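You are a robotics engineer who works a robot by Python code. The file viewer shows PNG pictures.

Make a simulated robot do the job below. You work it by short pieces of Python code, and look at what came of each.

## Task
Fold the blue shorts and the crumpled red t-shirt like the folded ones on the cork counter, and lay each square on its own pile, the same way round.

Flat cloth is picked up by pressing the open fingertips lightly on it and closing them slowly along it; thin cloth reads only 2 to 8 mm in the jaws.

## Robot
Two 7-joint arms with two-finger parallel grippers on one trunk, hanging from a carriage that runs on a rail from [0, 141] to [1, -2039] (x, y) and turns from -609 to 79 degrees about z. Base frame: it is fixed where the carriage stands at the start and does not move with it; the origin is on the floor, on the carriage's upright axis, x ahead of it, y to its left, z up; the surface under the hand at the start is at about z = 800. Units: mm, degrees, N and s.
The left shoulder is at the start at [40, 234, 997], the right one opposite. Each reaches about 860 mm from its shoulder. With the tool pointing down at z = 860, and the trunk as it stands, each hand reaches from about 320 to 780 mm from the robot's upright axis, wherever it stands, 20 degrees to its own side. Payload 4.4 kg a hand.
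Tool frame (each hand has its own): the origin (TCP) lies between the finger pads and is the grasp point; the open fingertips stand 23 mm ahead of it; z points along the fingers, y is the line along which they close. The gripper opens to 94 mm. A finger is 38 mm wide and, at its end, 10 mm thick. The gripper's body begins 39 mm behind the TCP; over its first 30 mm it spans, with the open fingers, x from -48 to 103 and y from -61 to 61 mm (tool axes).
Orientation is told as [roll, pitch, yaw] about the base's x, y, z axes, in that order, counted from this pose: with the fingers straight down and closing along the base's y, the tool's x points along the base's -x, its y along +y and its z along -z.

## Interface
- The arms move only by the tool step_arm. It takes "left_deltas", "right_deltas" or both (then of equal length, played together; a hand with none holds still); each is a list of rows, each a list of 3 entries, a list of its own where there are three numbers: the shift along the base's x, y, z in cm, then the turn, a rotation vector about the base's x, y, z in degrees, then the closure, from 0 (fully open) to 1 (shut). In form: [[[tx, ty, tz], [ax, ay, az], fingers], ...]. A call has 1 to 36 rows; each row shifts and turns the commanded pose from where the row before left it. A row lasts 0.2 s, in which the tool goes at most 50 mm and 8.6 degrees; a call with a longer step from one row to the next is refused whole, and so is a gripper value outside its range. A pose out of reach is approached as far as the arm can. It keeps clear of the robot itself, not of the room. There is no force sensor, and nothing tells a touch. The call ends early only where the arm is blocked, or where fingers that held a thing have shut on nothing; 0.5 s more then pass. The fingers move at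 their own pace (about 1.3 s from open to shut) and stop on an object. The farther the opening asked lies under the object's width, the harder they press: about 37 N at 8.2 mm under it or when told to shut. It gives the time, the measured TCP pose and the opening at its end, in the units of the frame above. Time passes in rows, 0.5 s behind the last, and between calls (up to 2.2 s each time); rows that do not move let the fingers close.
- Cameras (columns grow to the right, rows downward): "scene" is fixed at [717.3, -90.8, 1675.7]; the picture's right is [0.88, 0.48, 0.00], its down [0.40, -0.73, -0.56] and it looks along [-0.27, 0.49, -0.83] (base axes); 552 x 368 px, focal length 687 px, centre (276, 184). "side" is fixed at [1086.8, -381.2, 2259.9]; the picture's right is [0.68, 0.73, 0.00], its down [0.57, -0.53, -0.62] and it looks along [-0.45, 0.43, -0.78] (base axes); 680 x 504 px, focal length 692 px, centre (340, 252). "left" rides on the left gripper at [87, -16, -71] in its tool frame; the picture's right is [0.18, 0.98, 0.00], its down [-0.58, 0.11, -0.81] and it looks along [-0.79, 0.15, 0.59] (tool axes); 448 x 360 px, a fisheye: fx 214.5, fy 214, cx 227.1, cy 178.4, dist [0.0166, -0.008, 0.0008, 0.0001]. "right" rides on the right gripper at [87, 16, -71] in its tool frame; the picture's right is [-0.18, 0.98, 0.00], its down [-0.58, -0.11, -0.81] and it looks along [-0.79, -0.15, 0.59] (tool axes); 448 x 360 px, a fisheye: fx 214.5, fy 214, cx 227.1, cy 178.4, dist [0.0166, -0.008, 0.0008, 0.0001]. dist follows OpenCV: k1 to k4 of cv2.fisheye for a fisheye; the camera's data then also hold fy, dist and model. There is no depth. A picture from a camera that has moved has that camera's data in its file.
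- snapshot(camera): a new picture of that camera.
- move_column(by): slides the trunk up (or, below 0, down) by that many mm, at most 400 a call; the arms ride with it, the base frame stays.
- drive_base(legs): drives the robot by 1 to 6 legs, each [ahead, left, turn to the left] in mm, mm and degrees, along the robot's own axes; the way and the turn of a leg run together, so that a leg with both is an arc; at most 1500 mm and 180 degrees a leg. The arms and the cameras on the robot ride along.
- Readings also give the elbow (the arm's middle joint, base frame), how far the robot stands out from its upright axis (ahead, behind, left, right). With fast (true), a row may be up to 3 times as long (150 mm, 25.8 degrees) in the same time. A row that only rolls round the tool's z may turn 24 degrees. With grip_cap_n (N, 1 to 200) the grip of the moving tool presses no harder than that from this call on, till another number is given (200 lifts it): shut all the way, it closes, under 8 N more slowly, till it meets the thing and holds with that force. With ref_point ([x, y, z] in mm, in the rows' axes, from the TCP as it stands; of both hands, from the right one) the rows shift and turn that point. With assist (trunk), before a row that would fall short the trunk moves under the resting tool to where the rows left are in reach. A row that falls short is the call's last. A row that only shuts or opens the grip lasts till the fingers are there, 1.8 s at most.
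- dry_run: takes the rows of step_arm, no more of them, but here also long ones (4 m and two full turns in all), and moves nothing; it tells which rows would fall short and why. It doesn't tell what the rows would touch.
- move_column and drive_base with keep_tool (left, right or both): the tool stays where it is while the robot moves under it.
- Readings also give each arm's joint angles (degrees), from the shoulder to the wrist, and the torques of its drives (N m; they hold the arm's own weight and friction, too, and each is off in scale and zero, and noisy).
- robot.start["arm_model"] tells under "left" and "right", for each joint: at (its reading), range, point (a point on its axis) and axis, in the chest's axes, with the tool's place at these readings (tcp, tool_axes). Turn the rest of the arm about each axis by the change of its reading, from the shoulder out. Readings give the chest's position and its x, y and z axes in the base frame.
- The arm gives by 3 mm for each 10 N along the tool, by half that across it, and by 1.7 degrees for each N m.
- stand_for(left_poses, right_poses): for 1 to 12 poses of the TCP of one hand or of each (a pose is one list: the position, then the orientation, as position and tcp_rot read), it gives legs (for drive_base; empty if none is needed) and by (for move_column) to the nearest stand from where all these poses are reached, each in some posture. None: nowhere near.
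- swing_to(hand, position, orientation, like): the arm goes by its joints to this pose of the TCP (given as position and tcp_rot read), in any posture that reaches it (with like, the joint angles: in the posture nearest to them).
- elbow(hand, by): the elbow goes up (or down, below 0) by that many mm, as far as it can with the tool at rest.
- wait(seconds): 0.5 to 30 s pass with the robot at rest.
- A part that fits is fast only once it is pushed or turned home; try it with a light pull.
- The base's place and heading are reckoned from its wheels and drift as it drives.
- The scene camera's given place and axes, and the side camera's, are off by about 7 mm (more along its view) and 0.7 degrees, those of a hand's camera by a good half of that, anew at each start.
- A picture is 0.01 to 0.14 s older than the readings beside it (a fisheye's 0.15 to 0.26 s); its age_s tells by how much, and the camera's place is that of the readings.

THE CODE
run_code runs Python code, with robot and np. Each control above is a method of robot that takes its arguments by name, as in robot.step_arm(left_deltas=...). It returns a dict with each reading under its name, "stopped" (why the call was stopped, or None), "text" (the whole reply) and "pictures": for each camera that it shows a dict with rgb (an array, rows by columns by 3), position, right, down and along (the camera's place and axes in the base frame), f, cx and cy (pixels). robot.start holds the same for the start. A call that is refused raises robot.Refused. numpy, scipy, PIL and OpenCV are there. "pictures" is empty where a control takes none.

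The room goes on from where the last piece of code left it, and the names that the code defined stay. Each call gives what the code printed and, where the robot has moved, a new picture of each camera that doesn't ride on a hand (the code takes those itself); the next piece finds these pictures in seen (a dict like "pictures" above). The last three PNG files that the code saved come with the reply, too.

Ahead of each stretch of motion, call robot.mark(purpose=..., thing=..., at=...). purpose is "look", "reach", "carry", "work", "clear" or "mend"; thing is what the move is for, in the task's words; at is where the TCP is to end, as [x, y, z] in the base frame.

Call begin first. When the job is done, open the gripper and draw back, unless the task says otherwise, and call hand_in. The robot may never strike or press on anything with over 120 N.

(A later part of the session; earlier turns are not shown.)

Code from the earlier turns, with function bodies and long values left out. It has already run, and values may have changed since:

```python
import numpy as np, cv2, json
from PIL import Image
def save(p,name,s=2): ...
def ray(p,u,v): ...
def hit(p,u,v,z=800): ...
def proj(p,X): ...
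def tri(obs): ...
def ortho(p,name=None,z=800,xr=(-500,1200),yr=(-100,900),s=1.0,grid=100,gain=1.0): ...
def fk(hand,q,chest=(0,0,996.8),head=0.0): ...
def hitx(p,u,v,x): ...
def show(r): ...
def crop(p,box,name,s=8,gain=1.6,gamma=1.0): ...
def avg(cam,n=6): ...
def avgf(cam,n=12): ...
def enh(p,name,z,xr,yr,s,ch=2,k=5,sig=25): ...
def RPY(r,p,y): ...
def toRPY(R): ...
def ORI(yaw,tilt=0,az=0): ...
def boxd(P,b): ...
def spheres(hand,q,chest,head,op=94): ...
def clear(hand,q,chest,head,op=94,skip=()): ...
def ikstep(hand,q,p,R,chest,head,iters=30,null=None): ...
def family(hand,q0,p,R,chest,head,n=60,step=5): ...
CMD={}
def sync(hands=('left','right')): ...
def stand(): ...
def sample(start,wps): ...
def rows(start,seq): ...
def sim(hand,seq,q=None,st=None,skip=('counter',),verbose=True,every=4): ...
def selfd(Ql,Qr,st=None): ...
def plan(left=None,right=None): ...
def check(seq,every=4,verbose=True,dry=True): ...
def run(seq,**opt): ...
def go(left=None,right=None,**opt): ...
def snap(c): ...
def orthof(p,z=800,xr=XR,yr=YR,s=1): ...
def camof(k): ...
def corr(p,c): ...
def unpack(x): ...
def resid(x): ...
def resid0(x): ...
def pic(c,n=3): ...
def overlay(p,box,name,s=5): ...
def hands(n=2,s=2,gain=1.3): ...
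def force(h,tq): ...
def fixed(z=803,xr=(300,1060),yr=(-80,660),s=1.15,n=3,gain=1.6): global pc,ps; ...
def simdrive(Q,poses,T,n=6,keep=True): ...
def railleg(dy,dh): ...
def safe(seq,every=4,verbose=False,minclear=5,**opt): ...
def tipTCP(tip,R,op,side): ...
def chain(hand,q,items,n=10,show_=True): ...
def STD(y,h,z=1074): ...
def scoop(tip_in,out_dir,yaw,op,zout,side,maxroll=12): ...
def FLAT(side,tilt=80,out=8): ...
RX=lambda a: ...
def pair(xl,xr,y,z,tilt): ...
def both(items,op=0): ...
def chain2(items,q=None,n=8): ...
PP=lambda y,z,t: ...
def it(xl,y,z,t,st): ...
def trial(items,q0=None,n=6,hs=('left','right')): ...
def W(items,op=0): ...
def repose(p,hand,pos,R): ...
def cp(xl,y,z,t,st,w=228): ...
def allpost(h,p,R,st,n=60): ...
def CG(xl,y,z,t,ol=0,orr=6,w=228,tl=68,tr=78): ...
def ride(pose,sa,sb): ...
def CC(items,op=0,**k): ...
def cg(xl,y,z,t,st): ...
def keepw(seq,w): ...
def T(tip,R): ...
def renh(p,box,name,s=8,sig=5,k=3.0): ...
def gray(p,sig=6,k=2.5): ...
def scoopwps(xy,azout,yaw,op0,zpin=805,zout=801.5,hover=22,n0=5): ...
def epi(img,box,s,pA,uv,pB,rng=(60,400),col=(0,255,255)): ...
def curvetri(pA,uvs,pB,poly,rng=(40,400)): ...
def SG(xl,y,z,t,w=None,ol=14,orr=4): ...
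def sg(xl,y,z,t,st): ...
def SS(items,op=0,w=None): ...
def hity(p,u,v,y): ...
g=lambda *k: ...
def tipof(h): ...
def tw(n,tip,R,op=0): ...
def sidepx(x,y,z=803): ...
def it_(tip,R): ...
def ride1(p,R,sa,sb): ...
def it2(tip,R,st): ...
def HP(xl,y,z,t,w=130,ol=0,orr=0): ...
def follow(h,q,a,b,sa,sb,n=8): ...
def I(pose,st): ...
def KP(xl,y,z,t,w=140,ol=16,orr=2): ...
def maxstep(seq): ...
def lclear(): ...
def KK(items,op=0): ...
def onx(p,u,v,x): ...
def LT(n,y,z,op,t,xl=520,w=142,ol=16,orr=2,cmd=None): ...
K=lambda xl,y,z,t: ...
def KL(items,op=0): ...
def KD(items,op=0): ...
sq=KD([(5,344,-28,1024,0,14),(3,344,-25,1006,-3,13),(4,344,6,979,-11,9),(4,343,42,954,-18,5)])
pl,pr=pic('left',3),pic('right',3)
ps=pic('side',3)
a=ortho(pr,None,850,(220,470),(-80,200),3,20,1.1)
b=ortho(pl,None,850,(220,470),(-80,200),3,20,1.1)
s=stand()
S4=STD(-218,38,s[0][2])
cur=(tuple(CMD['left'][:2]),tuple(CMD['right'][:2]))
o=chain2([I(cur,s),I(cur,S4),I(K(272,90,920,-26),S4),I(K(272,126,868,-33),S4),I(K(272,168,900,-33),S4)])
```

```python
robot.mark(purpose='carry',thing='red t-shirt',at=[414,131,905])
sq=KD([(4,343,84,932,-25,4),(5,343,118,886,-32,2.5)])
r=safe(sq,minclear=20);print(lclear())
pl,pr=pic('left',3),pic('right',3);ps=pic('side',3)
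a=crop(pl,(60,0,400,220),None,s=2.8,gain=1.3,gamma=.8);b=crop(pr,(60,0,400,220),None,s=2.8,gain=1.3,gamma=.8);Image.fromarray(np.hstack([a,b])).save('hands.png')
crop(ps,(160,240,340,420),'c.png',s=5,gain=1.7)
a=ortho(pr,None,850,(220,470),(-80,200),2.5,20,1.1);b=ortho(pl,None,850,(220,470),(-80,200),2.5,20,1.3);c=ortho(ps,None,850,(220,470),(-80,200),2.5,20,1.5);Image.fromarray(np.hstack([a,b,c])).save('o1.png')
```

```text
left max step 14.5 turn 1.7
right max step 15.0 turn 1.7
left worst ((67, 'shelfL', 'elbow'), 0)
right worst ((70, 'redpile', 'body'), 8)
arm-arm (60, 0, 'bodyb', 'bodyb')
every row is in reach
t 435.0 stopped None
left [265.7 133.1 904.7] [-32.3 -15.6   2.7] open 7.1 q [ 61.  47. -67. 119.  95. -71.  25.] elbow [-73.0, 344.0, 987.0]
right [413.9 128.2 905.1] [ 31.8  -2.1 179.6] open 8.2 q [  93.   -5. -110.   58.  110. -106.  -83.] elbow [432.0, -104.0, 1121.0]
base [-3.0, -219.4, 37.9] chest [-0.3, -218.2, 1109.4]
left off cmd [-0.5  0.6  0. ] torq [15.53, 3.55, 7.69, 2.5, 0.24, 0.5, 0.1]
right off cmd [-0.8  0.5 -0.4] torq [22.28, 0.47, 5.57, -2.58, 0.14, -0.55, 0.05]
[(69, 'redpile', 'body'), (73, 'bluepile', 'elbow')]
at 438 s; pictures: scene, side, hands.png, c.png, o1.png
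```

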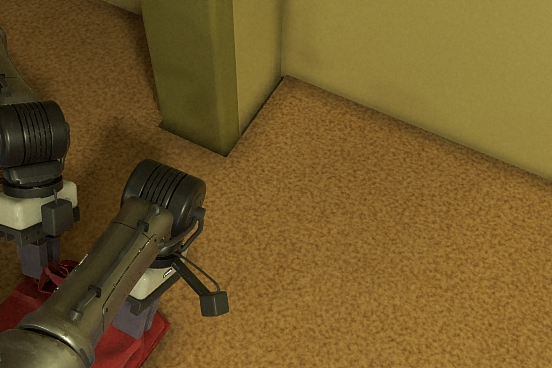

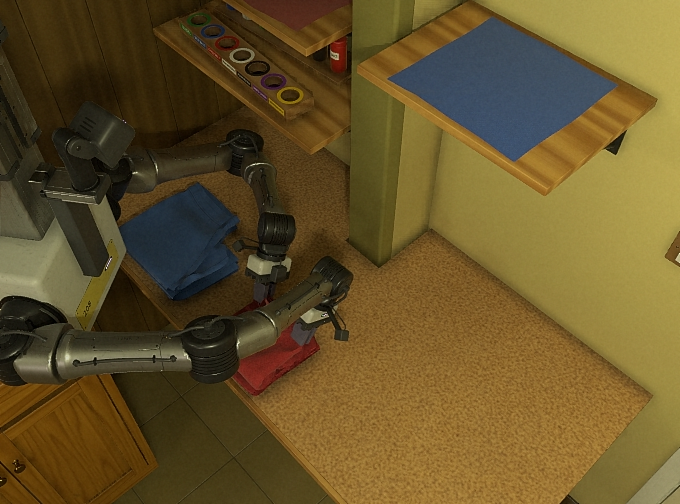

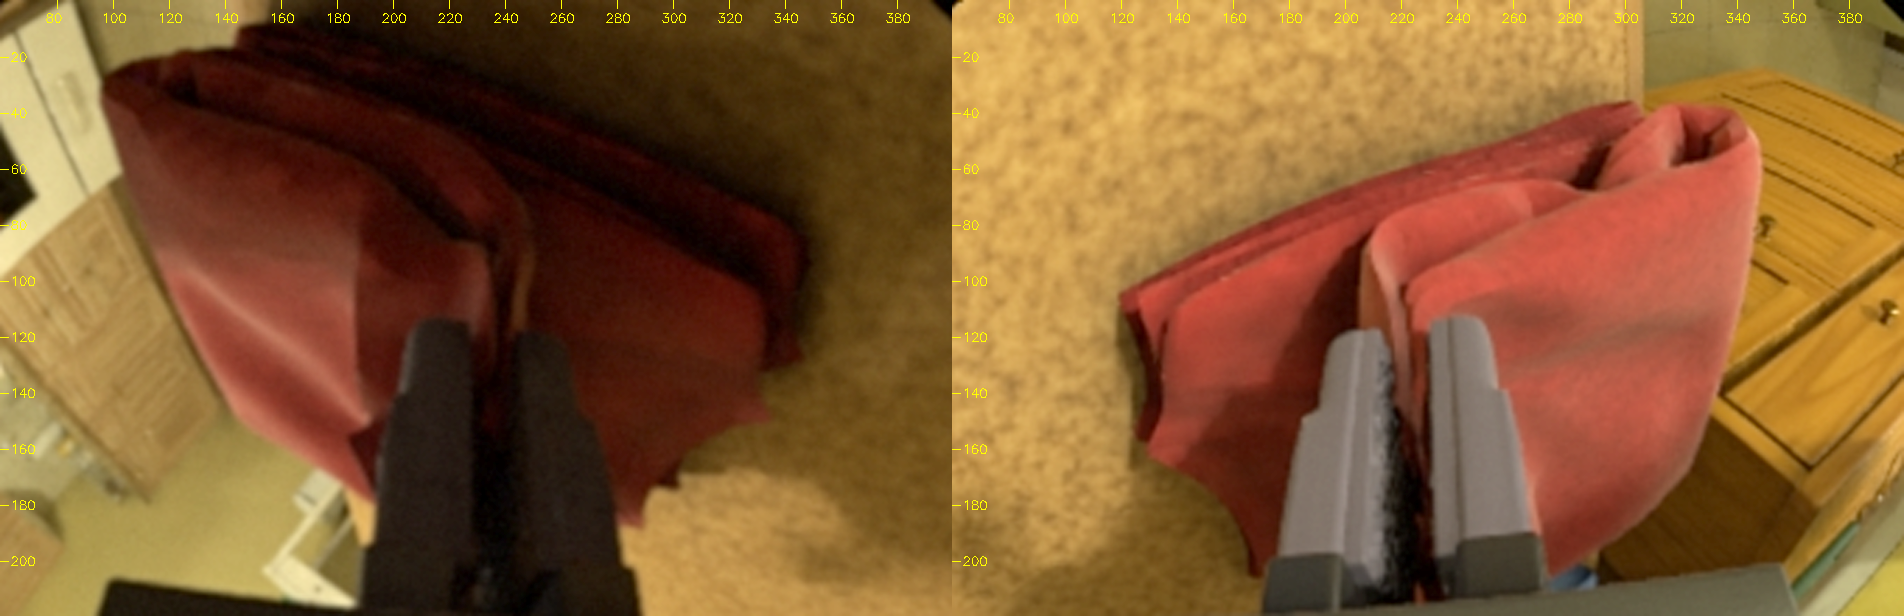

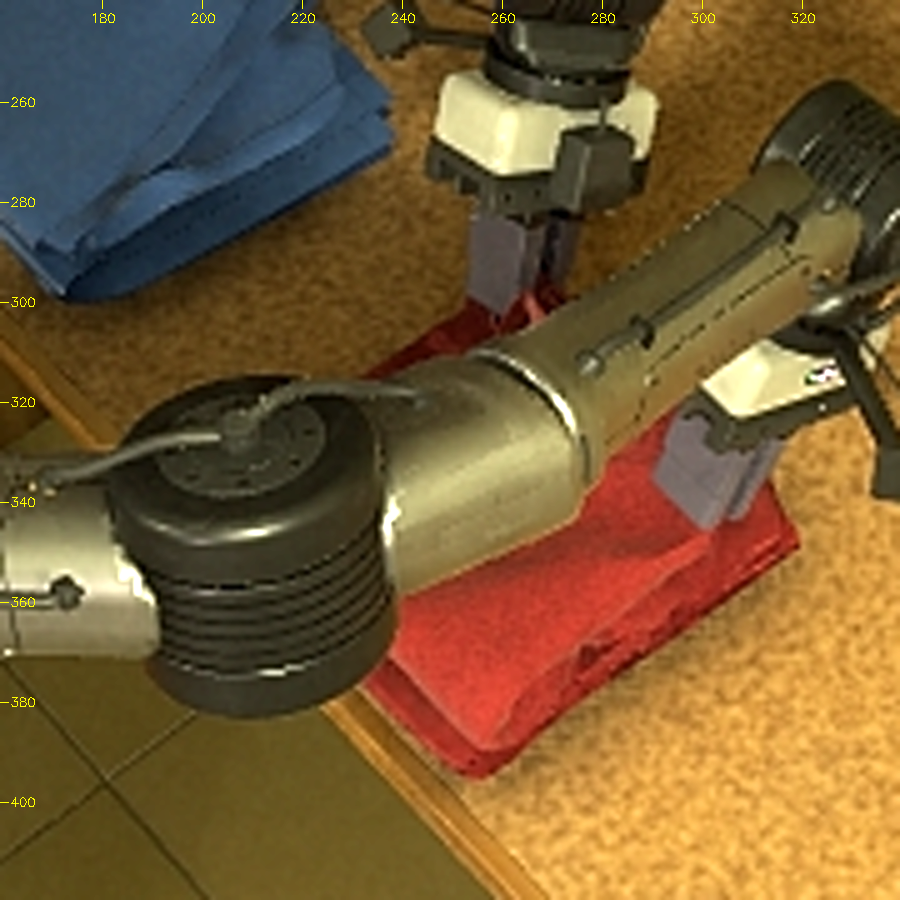

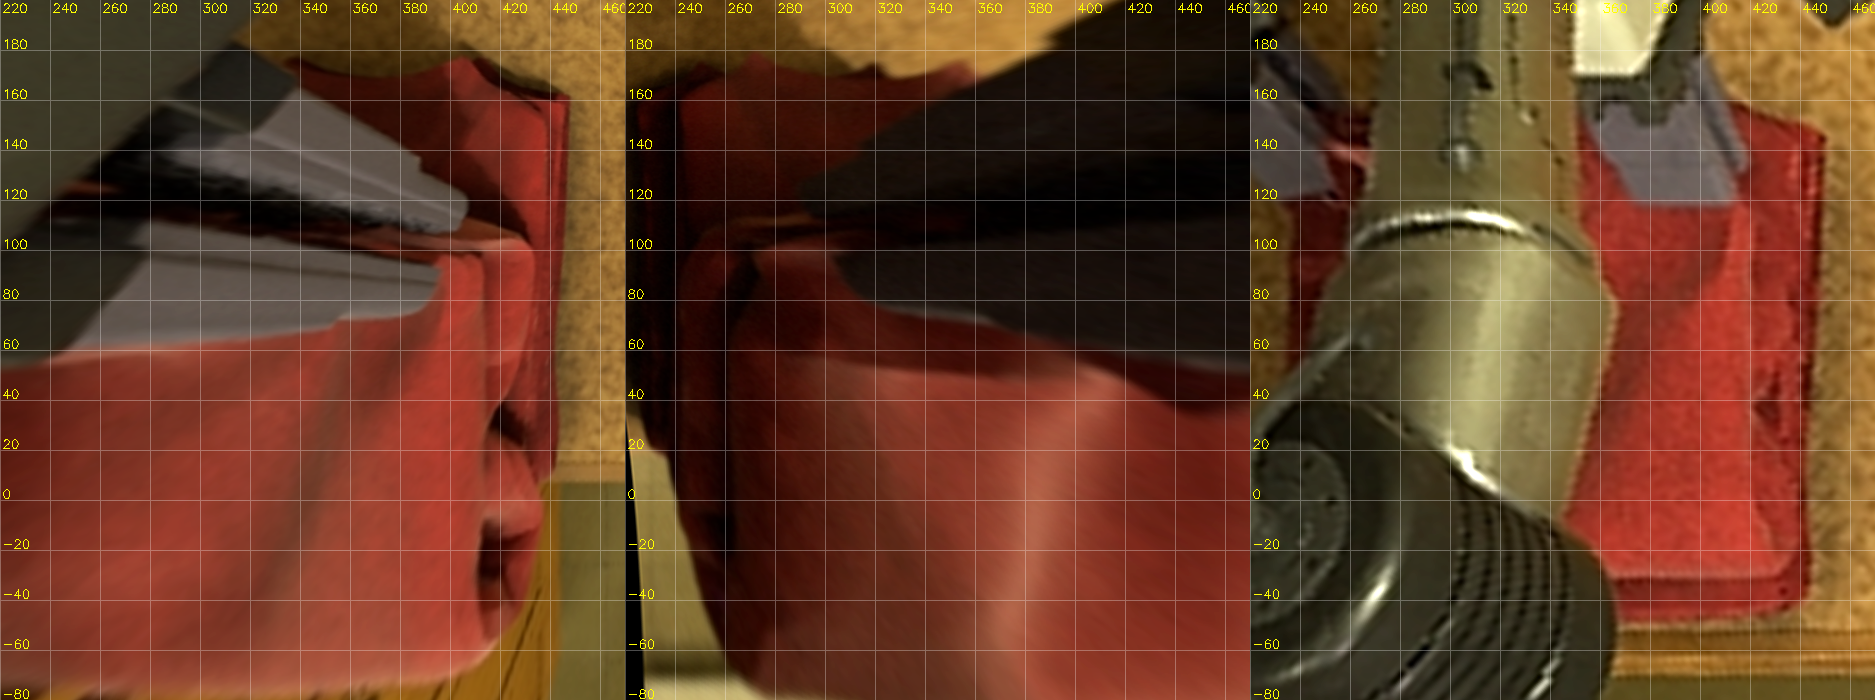

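```python
robot.mark(purpose='clear',thing='red t-shirt',at=[414,180,950])
sq=KD([(2,343,120,879,-34,2.5,0),(3,343,124,877,-35,2.5,26),(5,343,158,880,-35,2.5,34),(5,343,174,930,-22,2.5,40)])
r=safe(sq,minclear=15);print(lclear())
pl,pr=pic('left',3),pic('right',3);ps=pic('side',3);pc=pic('scene',3)
a=crop(pl,(60,0,400,220),None,s=2.8,gain=1.5,gamma=.8);b=crop(pr,(60,0,400,220),None,s=2.8,gain=1.3,gamma=.8);Image.fromarray(np.hstack([a,b])).save('hands.png')
a=ortho(pr,None,865,(220,470),(-80,220),2.5,20,1.1);b=ortho(pl,None,865,(220,470),(-80,220),2.5,20,1.3);c=ortho(ps,None,865,(220,470),(-80,220),2.5,20,1.5);Image.fromarray(np.hstack([a,b,c])).save('o1.png')
```

```text
left max step 14.8 turn 2.6
right max step 14.8 turn 2.6
left worst ((58, 'redpile', 'body'), 3)
right worst ((59, 'redpile', 'body'), 3)
arm-arm (61, 14, 'bodyb', 'bodyb')
every row is in reach
t 441.8 stopped None
left [266.4 185.9 950.4] [-22.  -16.    0.1] open 40.1 q [ 68.  49. -65. 116.  94. -80.  23.] elbow [-75.0, 355.0, 1023.0]
right [414.7 180.9 950.9] [ 22.   -1.7 180. ] open 40.3 q [  96.  -10. -107.   47.  110. -103.  -88.] elbow [405.0, -82.0, 1141.0]
base [-3.0, -219.4, 37.9] chest [-0.0, -218.3, 1109.1]
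left off cmd [ 0.2  0.8 -0.1] torq [15.77, 3.1, 8.09, 1.11, 0.17, 0.43, 0.06]
right off cmd [-0.   0.8 -0.4] torq [21.78, 0.53, 4.93, -3.05, 0.16, -0.37, -0.01]
[(69, 'shelfL', 'wrist'), (110, 'bluepile', 'elbow')]
at 442 s; pictures: scene, side, hands.png, o1.png
```

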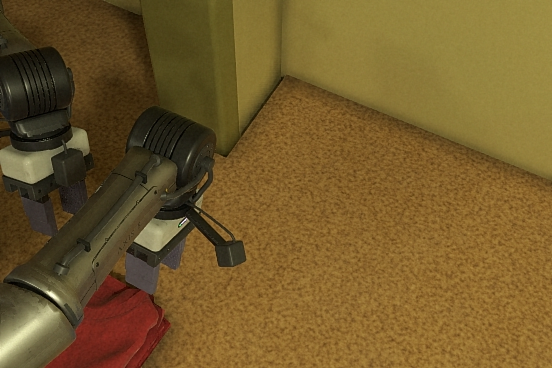

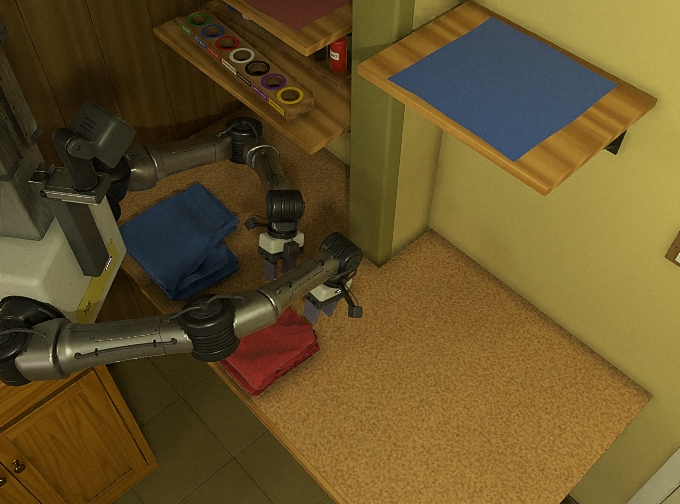

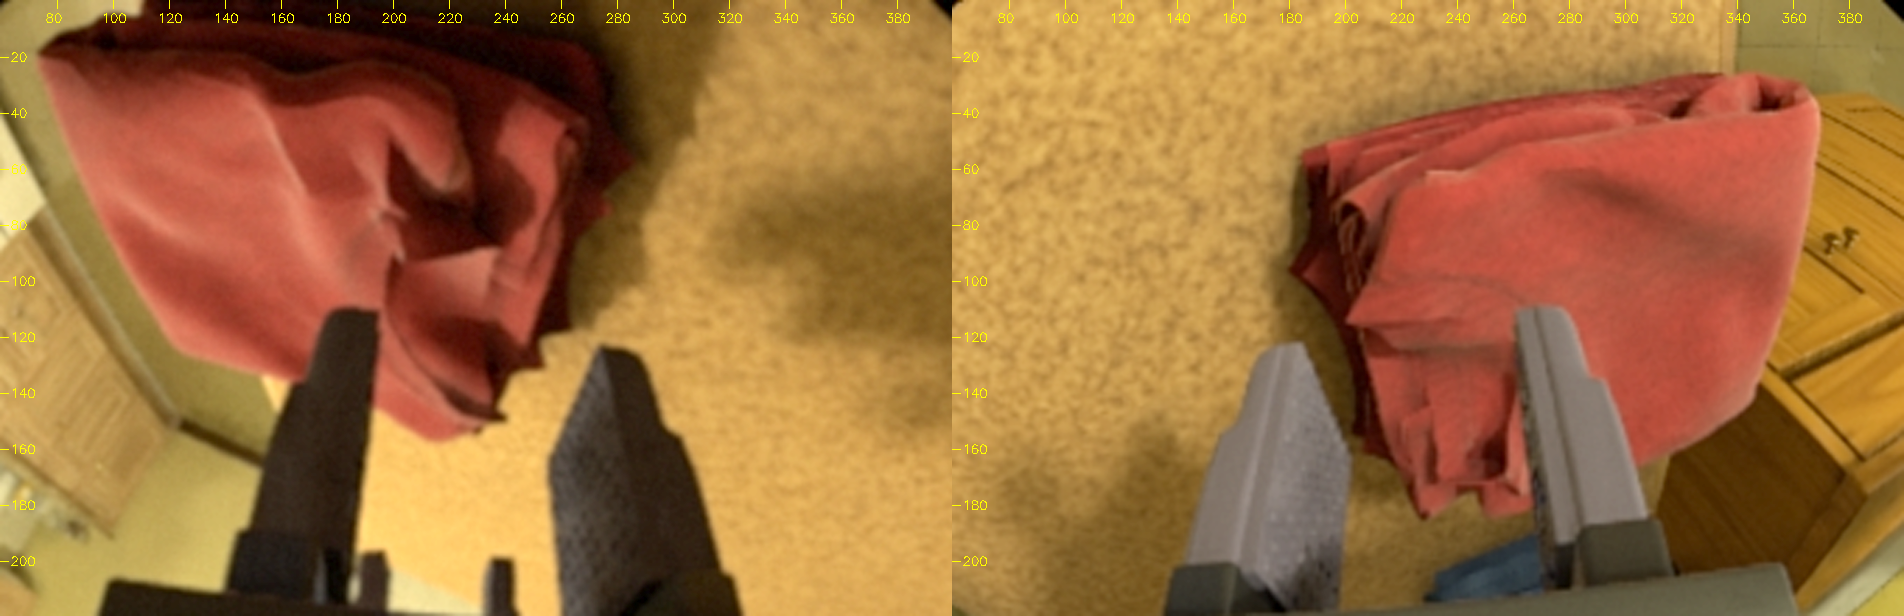

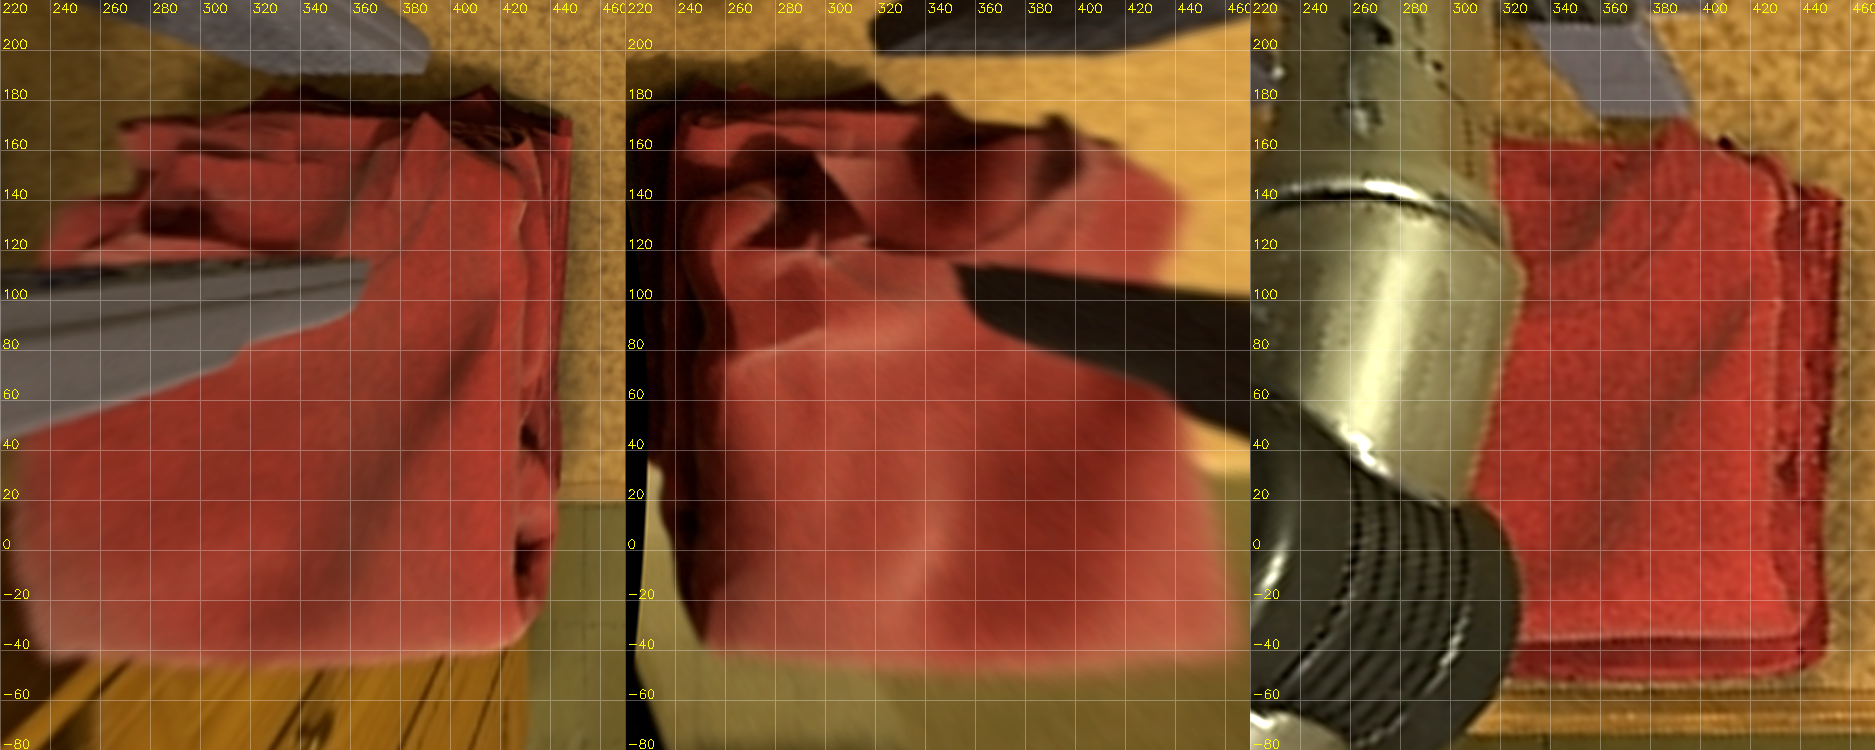

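```python
pl,pr=pic('left',6),pic('right',6)
crop(pl,(130,0,300,170),'c.png',s=6,gain=1.7,gamma=.7);crop(pr,(180,80,300,200),'d.png',s=8,gain=1.4,gamma=.8)
pc=pic('scene',6);crop(pc,(20,230,200,368),'e.png',s=6,gain=2.0,gamma=.85);
```

```text
at 442 s; pictures: c.png, d.png, e.png
```

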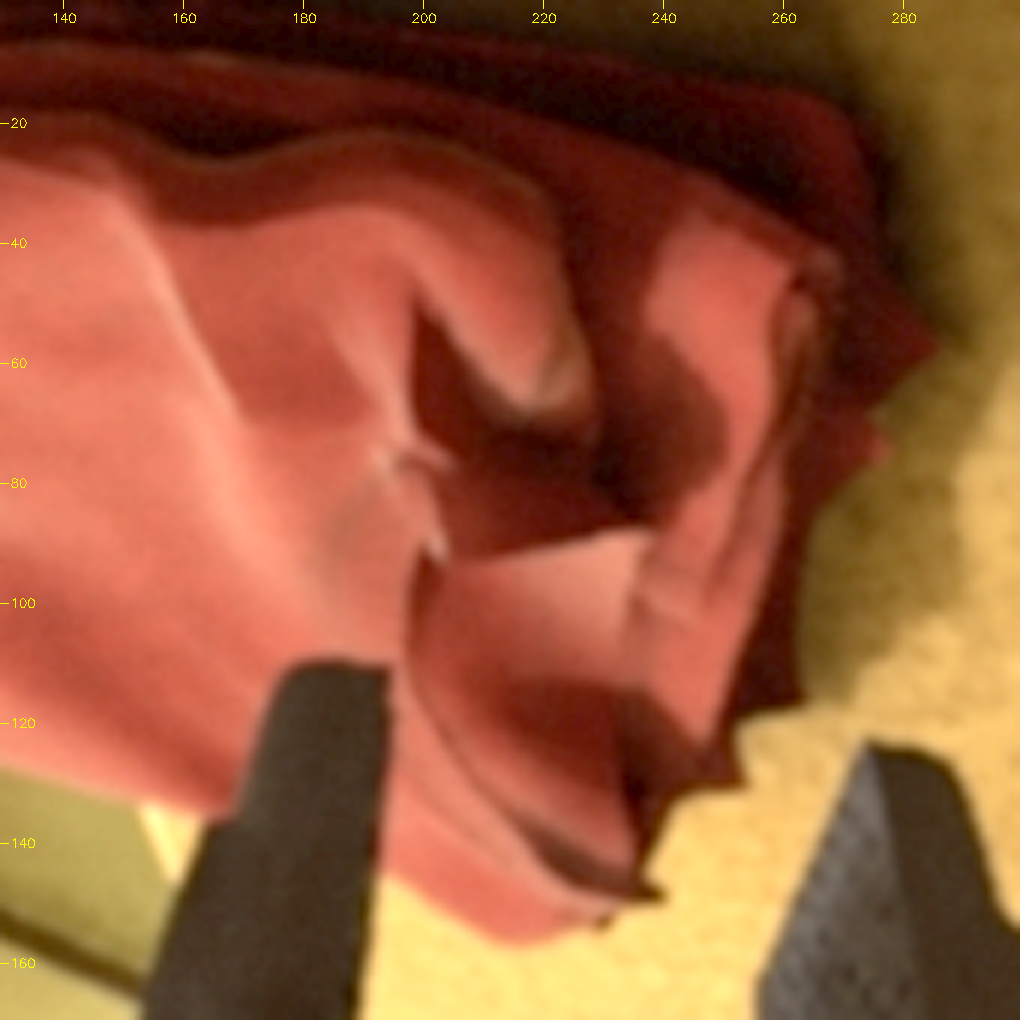

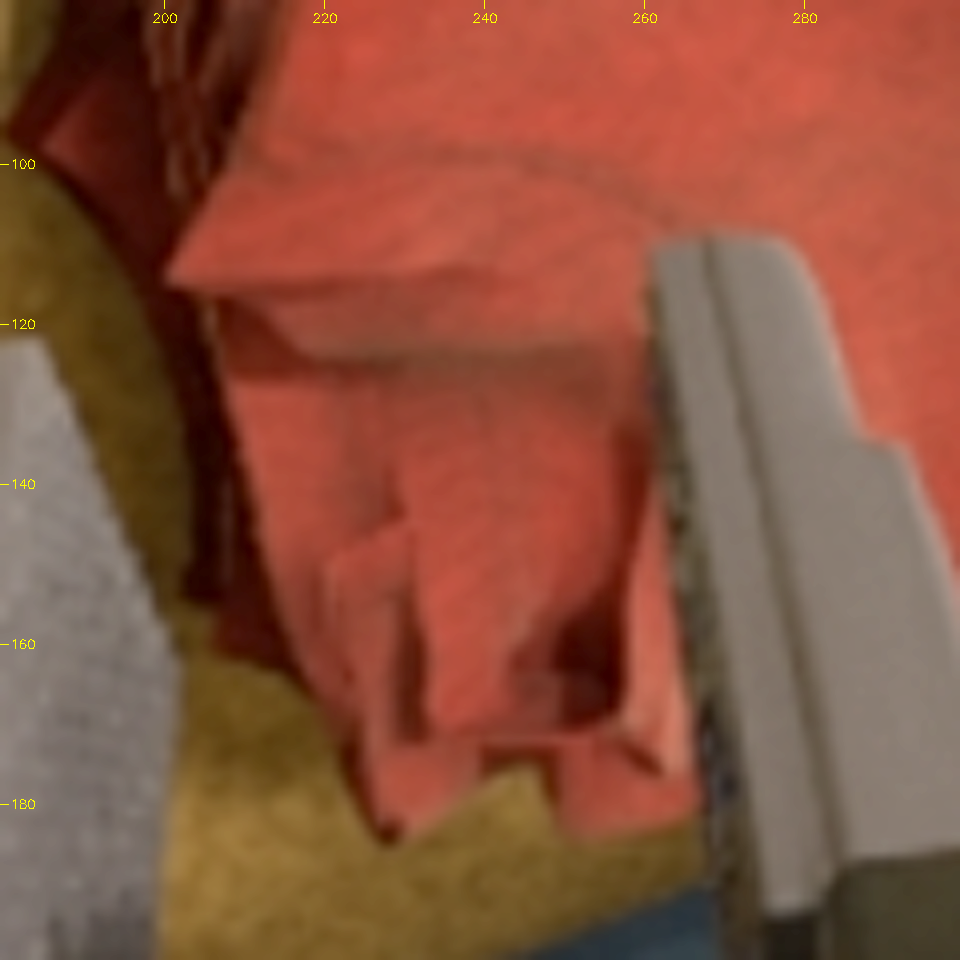

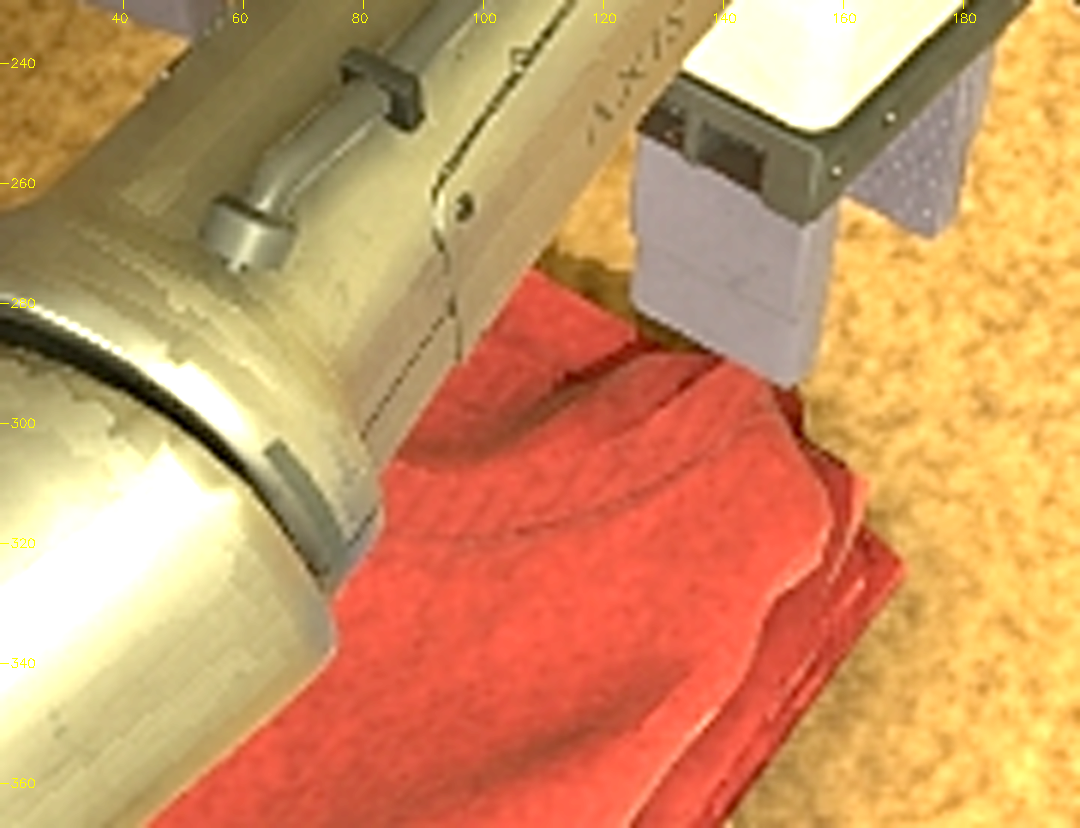

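```python
for n,a,b in [('collar spike1',(205,78),(257,171)),('collar spike2',(203,93),(257,171)),('spike3',(196,74),(262,176)),('back collar corner',(237,88),(233,172)),('shoulder end',(226,64),(250,183)),('shoulder top',(217,66),(252,183)),('hem corner',(266,42),(227,184)),('R tip',(240,148),(200,114))]:
    print(n,tri([(pl,*a),(pr,*b)]))
for z in (860,870,880):
    print(z,[hit(pl,*uv,z)[:2].round().tolist() for uv in [(226,64),(217,66),(220,32),(198,45),(196,74),(205,78),(203,93),(237,88),(148,30),(170,72)]])
a=ortho(gray(pl),None,868,(220,420),(30,200),4.5,20,1);b=ortho(gray(pr),None,868,(220,420),(30,200),4.5,20,1);Image.fromarray(np.hstack([a,b])).save('o1.png')
```

```text
collar spike1 (array([286.9, 132.4, 875.6]), [0.5, 0.5])
collar spike2 (array([297.2, 134.8, 882.7]), [0.0, 0.0])
spike3 (array([279.8, 128. , 881.1]), [0.0, 0.0])
back collar corner (array([293.6, 159.4, 867.4]), [0.8, 0.8])
shoulder end (array([267.4, 146.2, 874.4]), [3.0, 3.0])
shoulder top (array([269. , 142.5, 877.3]), [1.1, 1.1])
hem corner (array([251.6, 169.8, 851.4]), [0.1, 0.1])
R tip (array([389.9, 174.4, 864.4]), [0.9, 0.9])
860 [[279.0, 144.0], [284.0, 136.0], [250.0, 137.0], [267.0, 118.0], [301.0, 115.0], [303.0, 125.0], [324.0, 122.0], [301.0, 156.0], [262.0, 68.0], [309.0, 85.0]]
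870 [[270.0, 148.0], [275.0, 141.0], [243.0, 141.0], [260.0, 124.0], [291.0, 121.0], [292.0, 130.0], [312.0, 128.0], [291.0, 159.0], [255.0, 77.0], [298.0, 94.0]]
880 [[262.0, 152.0], [266.0, 145.0], [237.0, 146.0], [252.0, 130.0], [281.0, 127.0], [282.0, 135.0], [300.0, 133.0], [281.0, 162.0], [248.0, 87.0], [288.0, 102.0]]
at 442 s; pictures: o1.png
```

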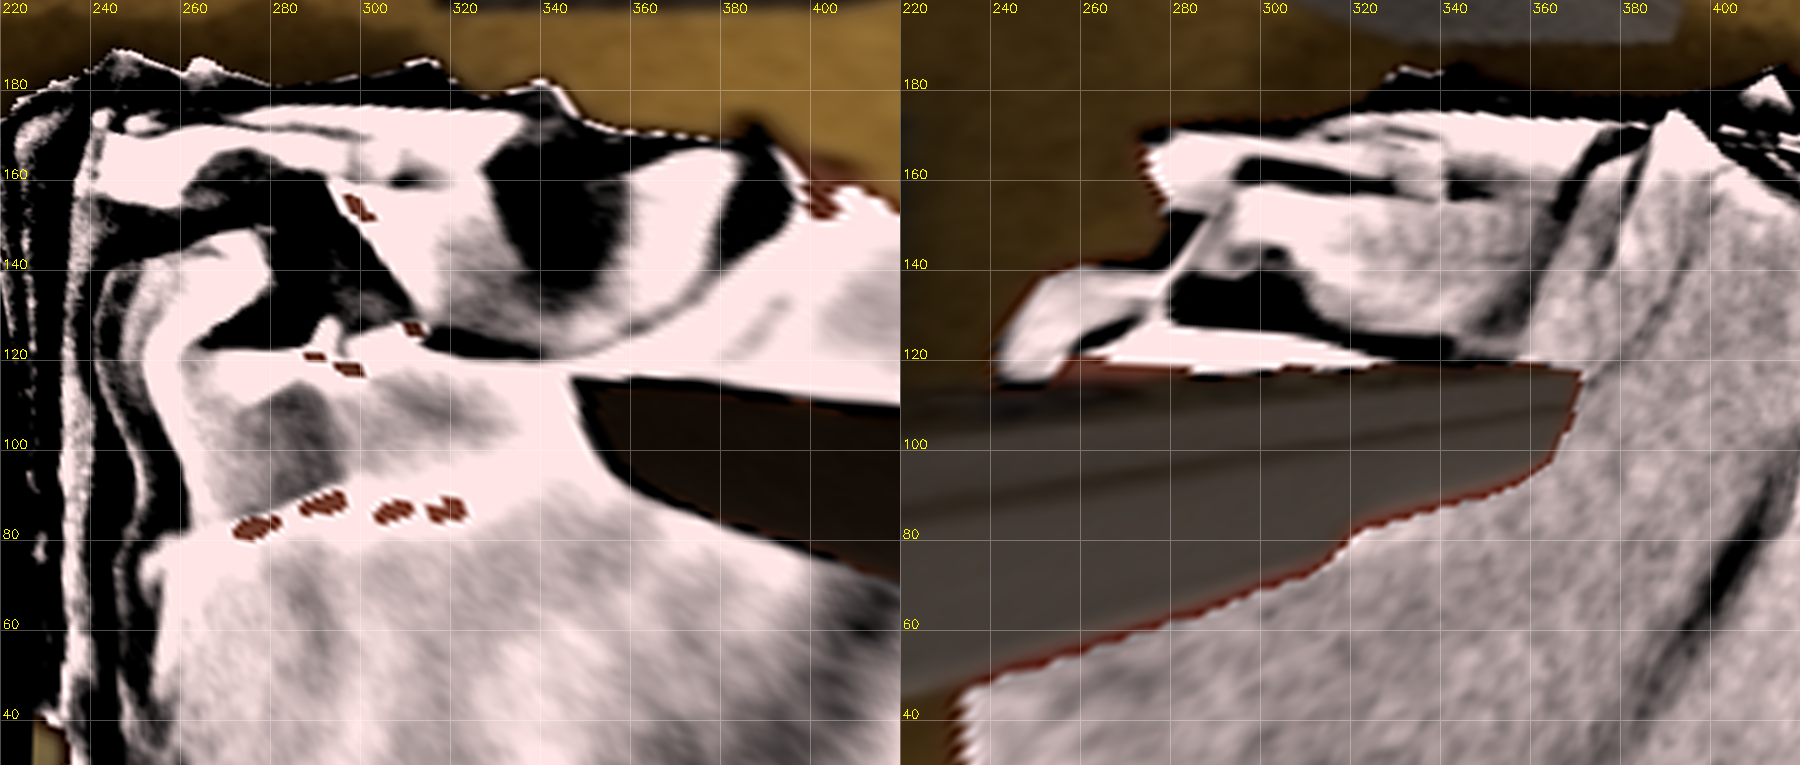

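```python
def onefinger(n,x,y,z,op=56,t=-24):
    R=FLAT('left',t,0);c=np.radians(-t);return (n,T((x,y-op/2*np.cos(c),z+op/2*np.sin(c)),R),R,op)
robot.mark(purpose='mend',thing='red t-shirt left shoulder',at=[281,125,925])
Rr=ORI(170,0,0)
sq=plan(left=[(3,CMD['left'][0],CMD['left'][1],46),onefinger(7,281,141,893)],right=[(5,np.array([500,110,975.]),ORI(-180,10,90),40),(8,np.array([640,-120,985.]),Rr,60)]);maxstep(sq)
r=safe(sq,minclear=15);print(lclear())
pl=pic('left',5);ps=pic('side',5);pc=pic('scene',5)
a=ortho(ps,None,868,(220,470),(-80,220),3,20,1.6);b=ortho(pc,None,868,(220,470),(-80,220),3,20,1.8);Image.fromarray(np.hstack([a,b])).save('o1.png')
crop(pl,(120,0,340,200),'c.png',s=5,gain=1.6,gamma=.7);crop(pc,(0,220,200,368),'e.png',s=6,gain=2.0,gamma=.85);
```

```text
left max step 13.7 turn 2.3
right max step 42.7 turn 2.4
left worst ((70, 'shelfL', 'wrist'), 0)
right worst ((142, 'redpile', 'body'), 0)
arm-arm (73, 0, 'bodyb', 'bodyb')
every row is in reach
t 444.9 stopped None
left [281.2 125.2 925.5] [-24.    0.2   0. ] open 56.3 q [ 71.  38. -72. 112.  98. -88.  34.] elbow [-4.0, 339.0, 1016.0]
right [ 639.4 -119.6  984.5] [ 1.000e-01 -2.000e-01  1.701e+02] open 60.4 q [ 106.   50. -107.   92.  100.  -85.  -92.] elbow [542.0, -431.0, 1171.0]
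base [-3.0, -219.4, 37.9] chest [-0.2, -218.2, 1108.7]
left off cmd [0.2 0.4 0.1] torq [17.62, 1.68, 8.31, 1.8, 0.25, 0.23, 0.06]
right off cmd [-0.6  0.4 -0.5] torq [18.28, -3.21, 7.93, -2.42, 0.02, -0.04, 0.01]
[(80, 'shelfL', 'elbow'), (95, 'bluepile', 'elbow')]
at 445 s; pictures: scene, side, o1.png, c.png, e.png
```

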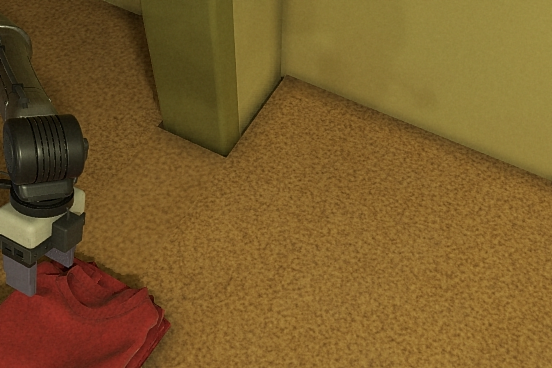

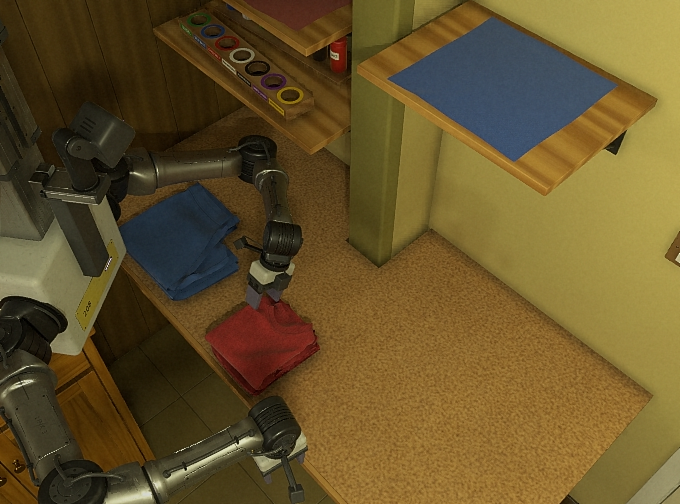

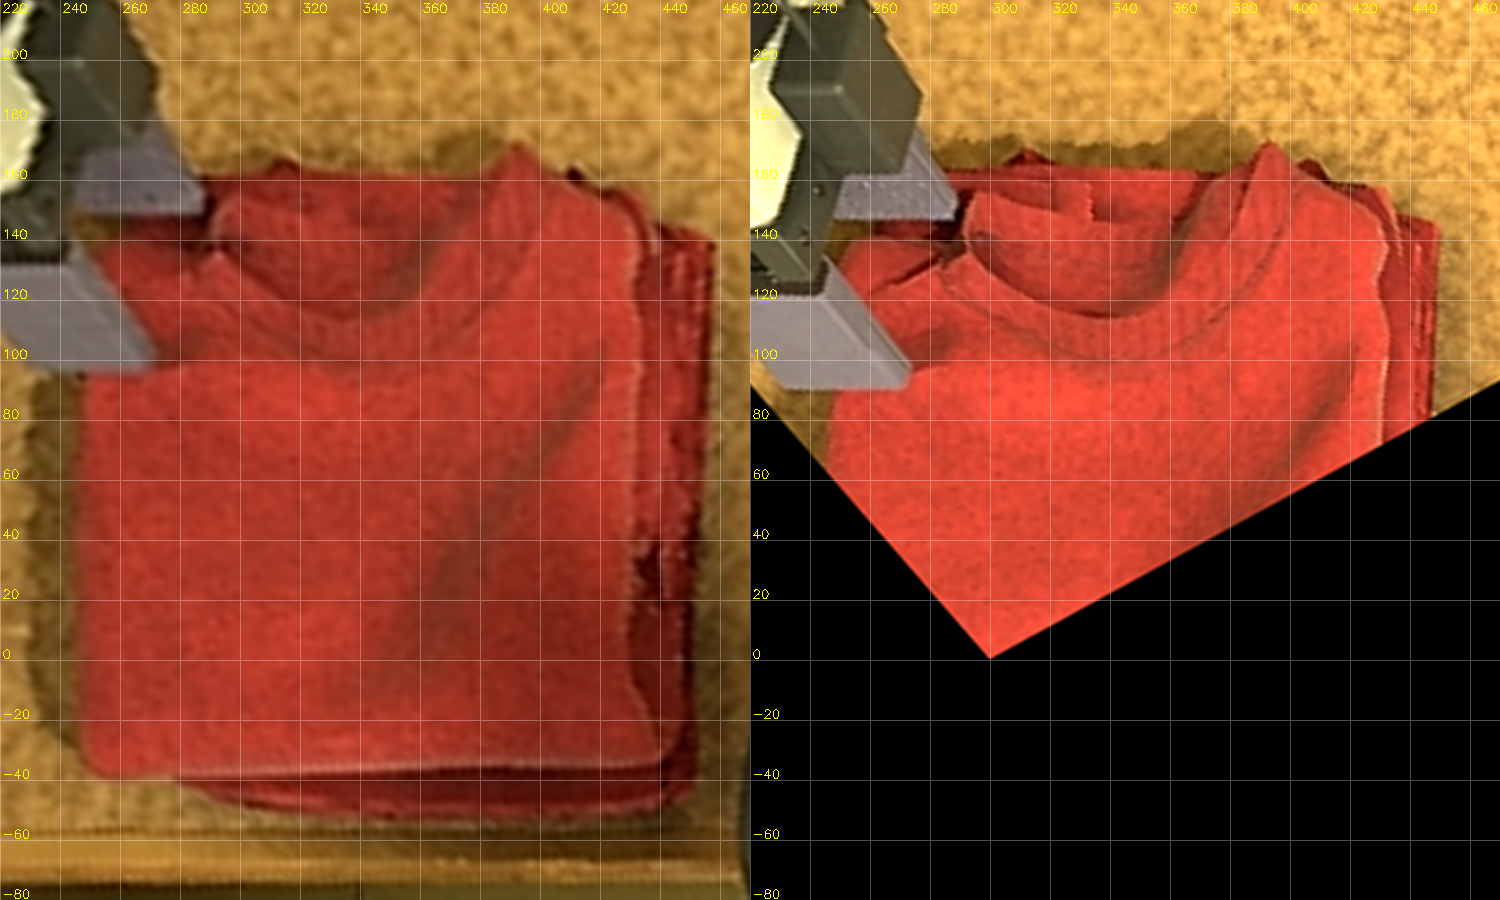

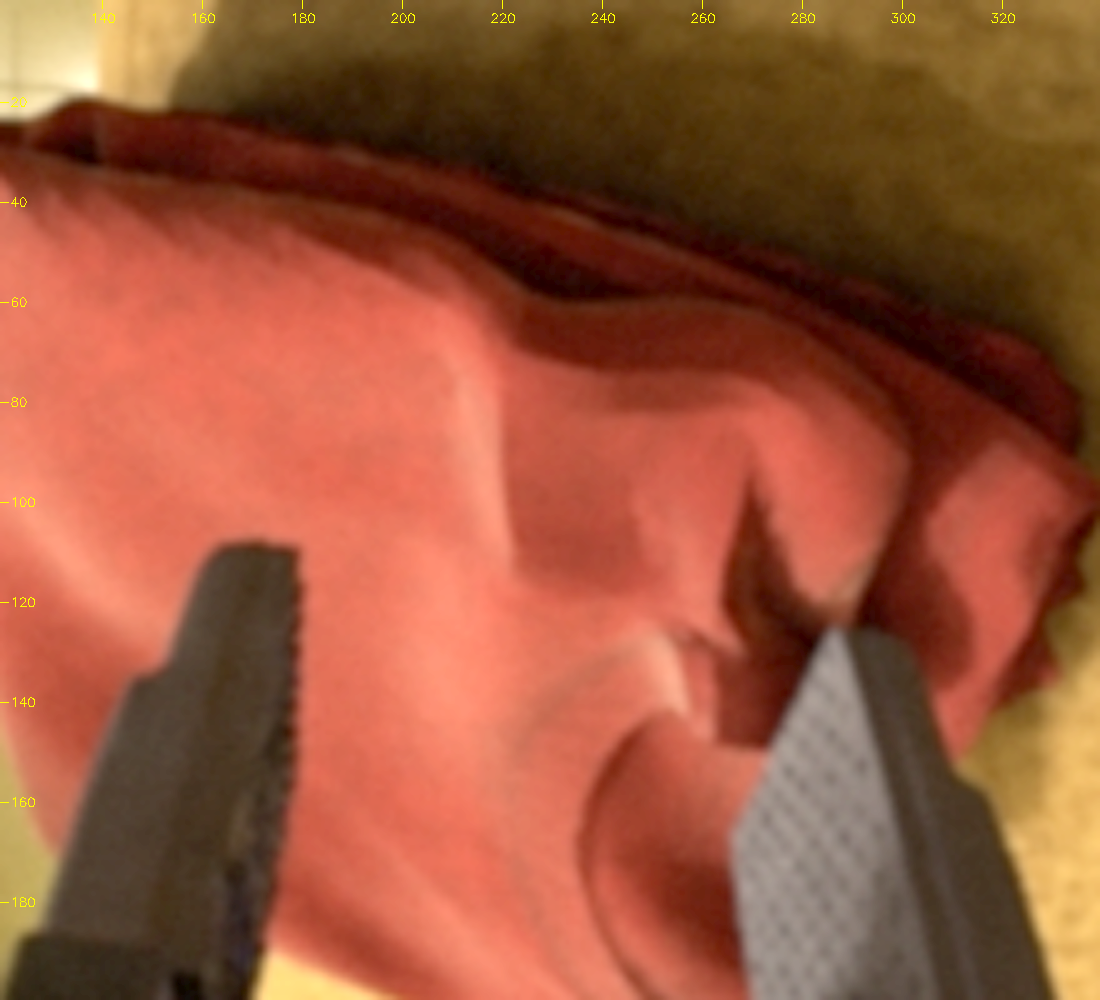

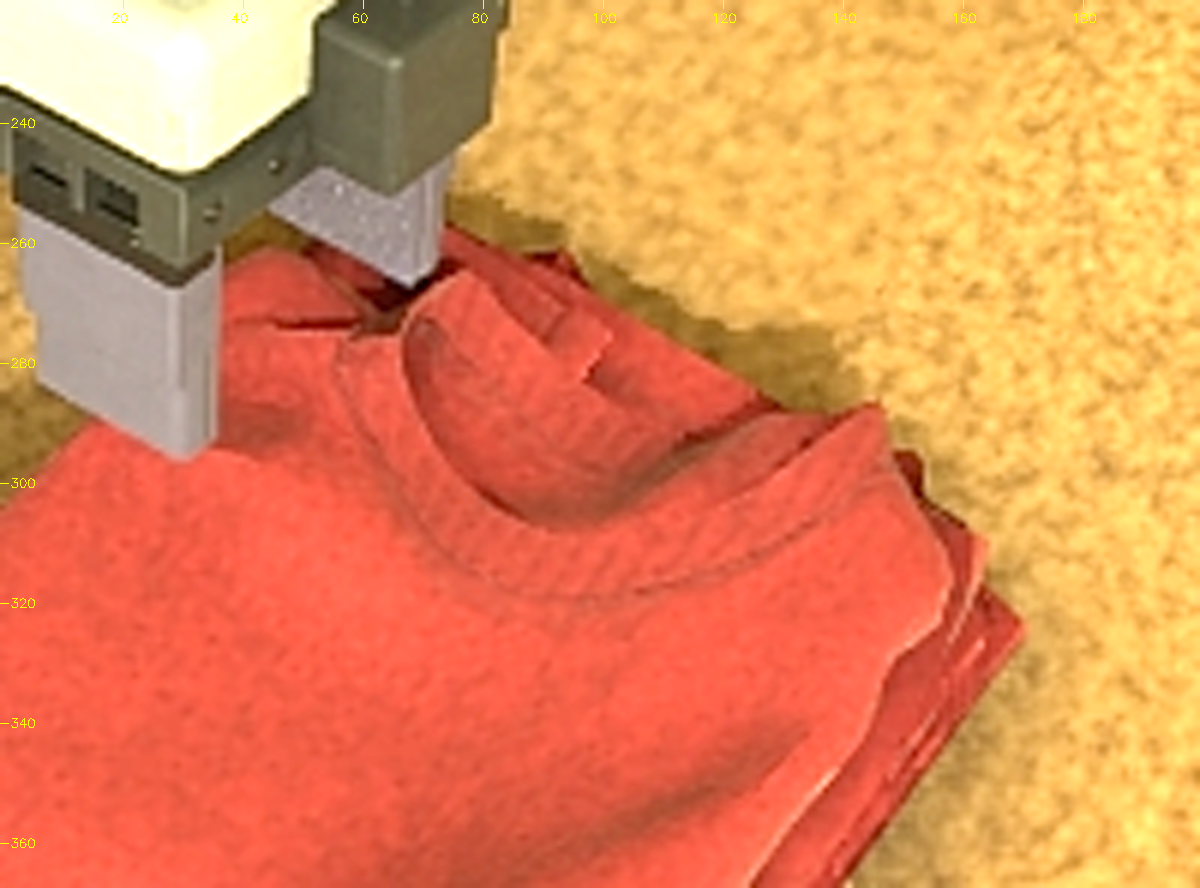

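```python
robot.mark(purpose='mend',thing='red t-shirt left shoulder',at=[284,150,893])
sq=plan(left=[onefinger(4,284,141,861),onefinger(1,284,141,861),onefinger(6,283,164,860),onefinger(4,283,170,900)]);maxstep(sq)
r=safe(sq,minclear=15);print(lclear())
pl=pic('left',5);ps=pic('side',5);pc=pic('scene',5)
a=ortho(ps,None,868,(220,470),(-80,220),3,20,1.6);b=ortho(pc,None,868,(220,470),(-80,220),3,20,1.8);Image.fromarray(np.hstack([a,b])).save('o1.png')
crop(pl,(100,0,320,200),'c.png',s=5,gain=1.6,gamma=.7);crop(pc,(0,220,200,368),'e.png',s=6,gain=2.0,gamma=.85);
```

```text
left max step 13.7 turn 0.0
left worst ((67, 'redpile', 'body'), 3)
arm-arm (203, 14, 'sh', 'sh')
every row is in reach
t 448.4 stopped None
left [283.3 153.9 932.9] [-24.    0.2   0. ] open 56.3 q [ 71.  40. -70. 109. 100. -90.  30.] elbow [-13.0, 343.0, 1021.0]
right [ 639.6 -119.4  984.9] [ 1.000e-01 -2.000e-01  1.701e+02] open 60.4 q [ 106.   50. -107.   92.  100.  -85.  -92.] elbow [542.0, -430.0, 1171.0]
base [-3.1, -219.4, 37.9] chest [-0.1, -218.2, 1108.7]
left off cmd [0.3 0.1 0.5] torq [17.51, 2.53, 8.19, 1.66, 0.26, 0.22, 0.05]
[(75, 'shelfL', 'elbow'), (101, 'bluepile', 'elbow')]
at 448 s; pictures: scene, side, o1.png, c.png, e.png
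```

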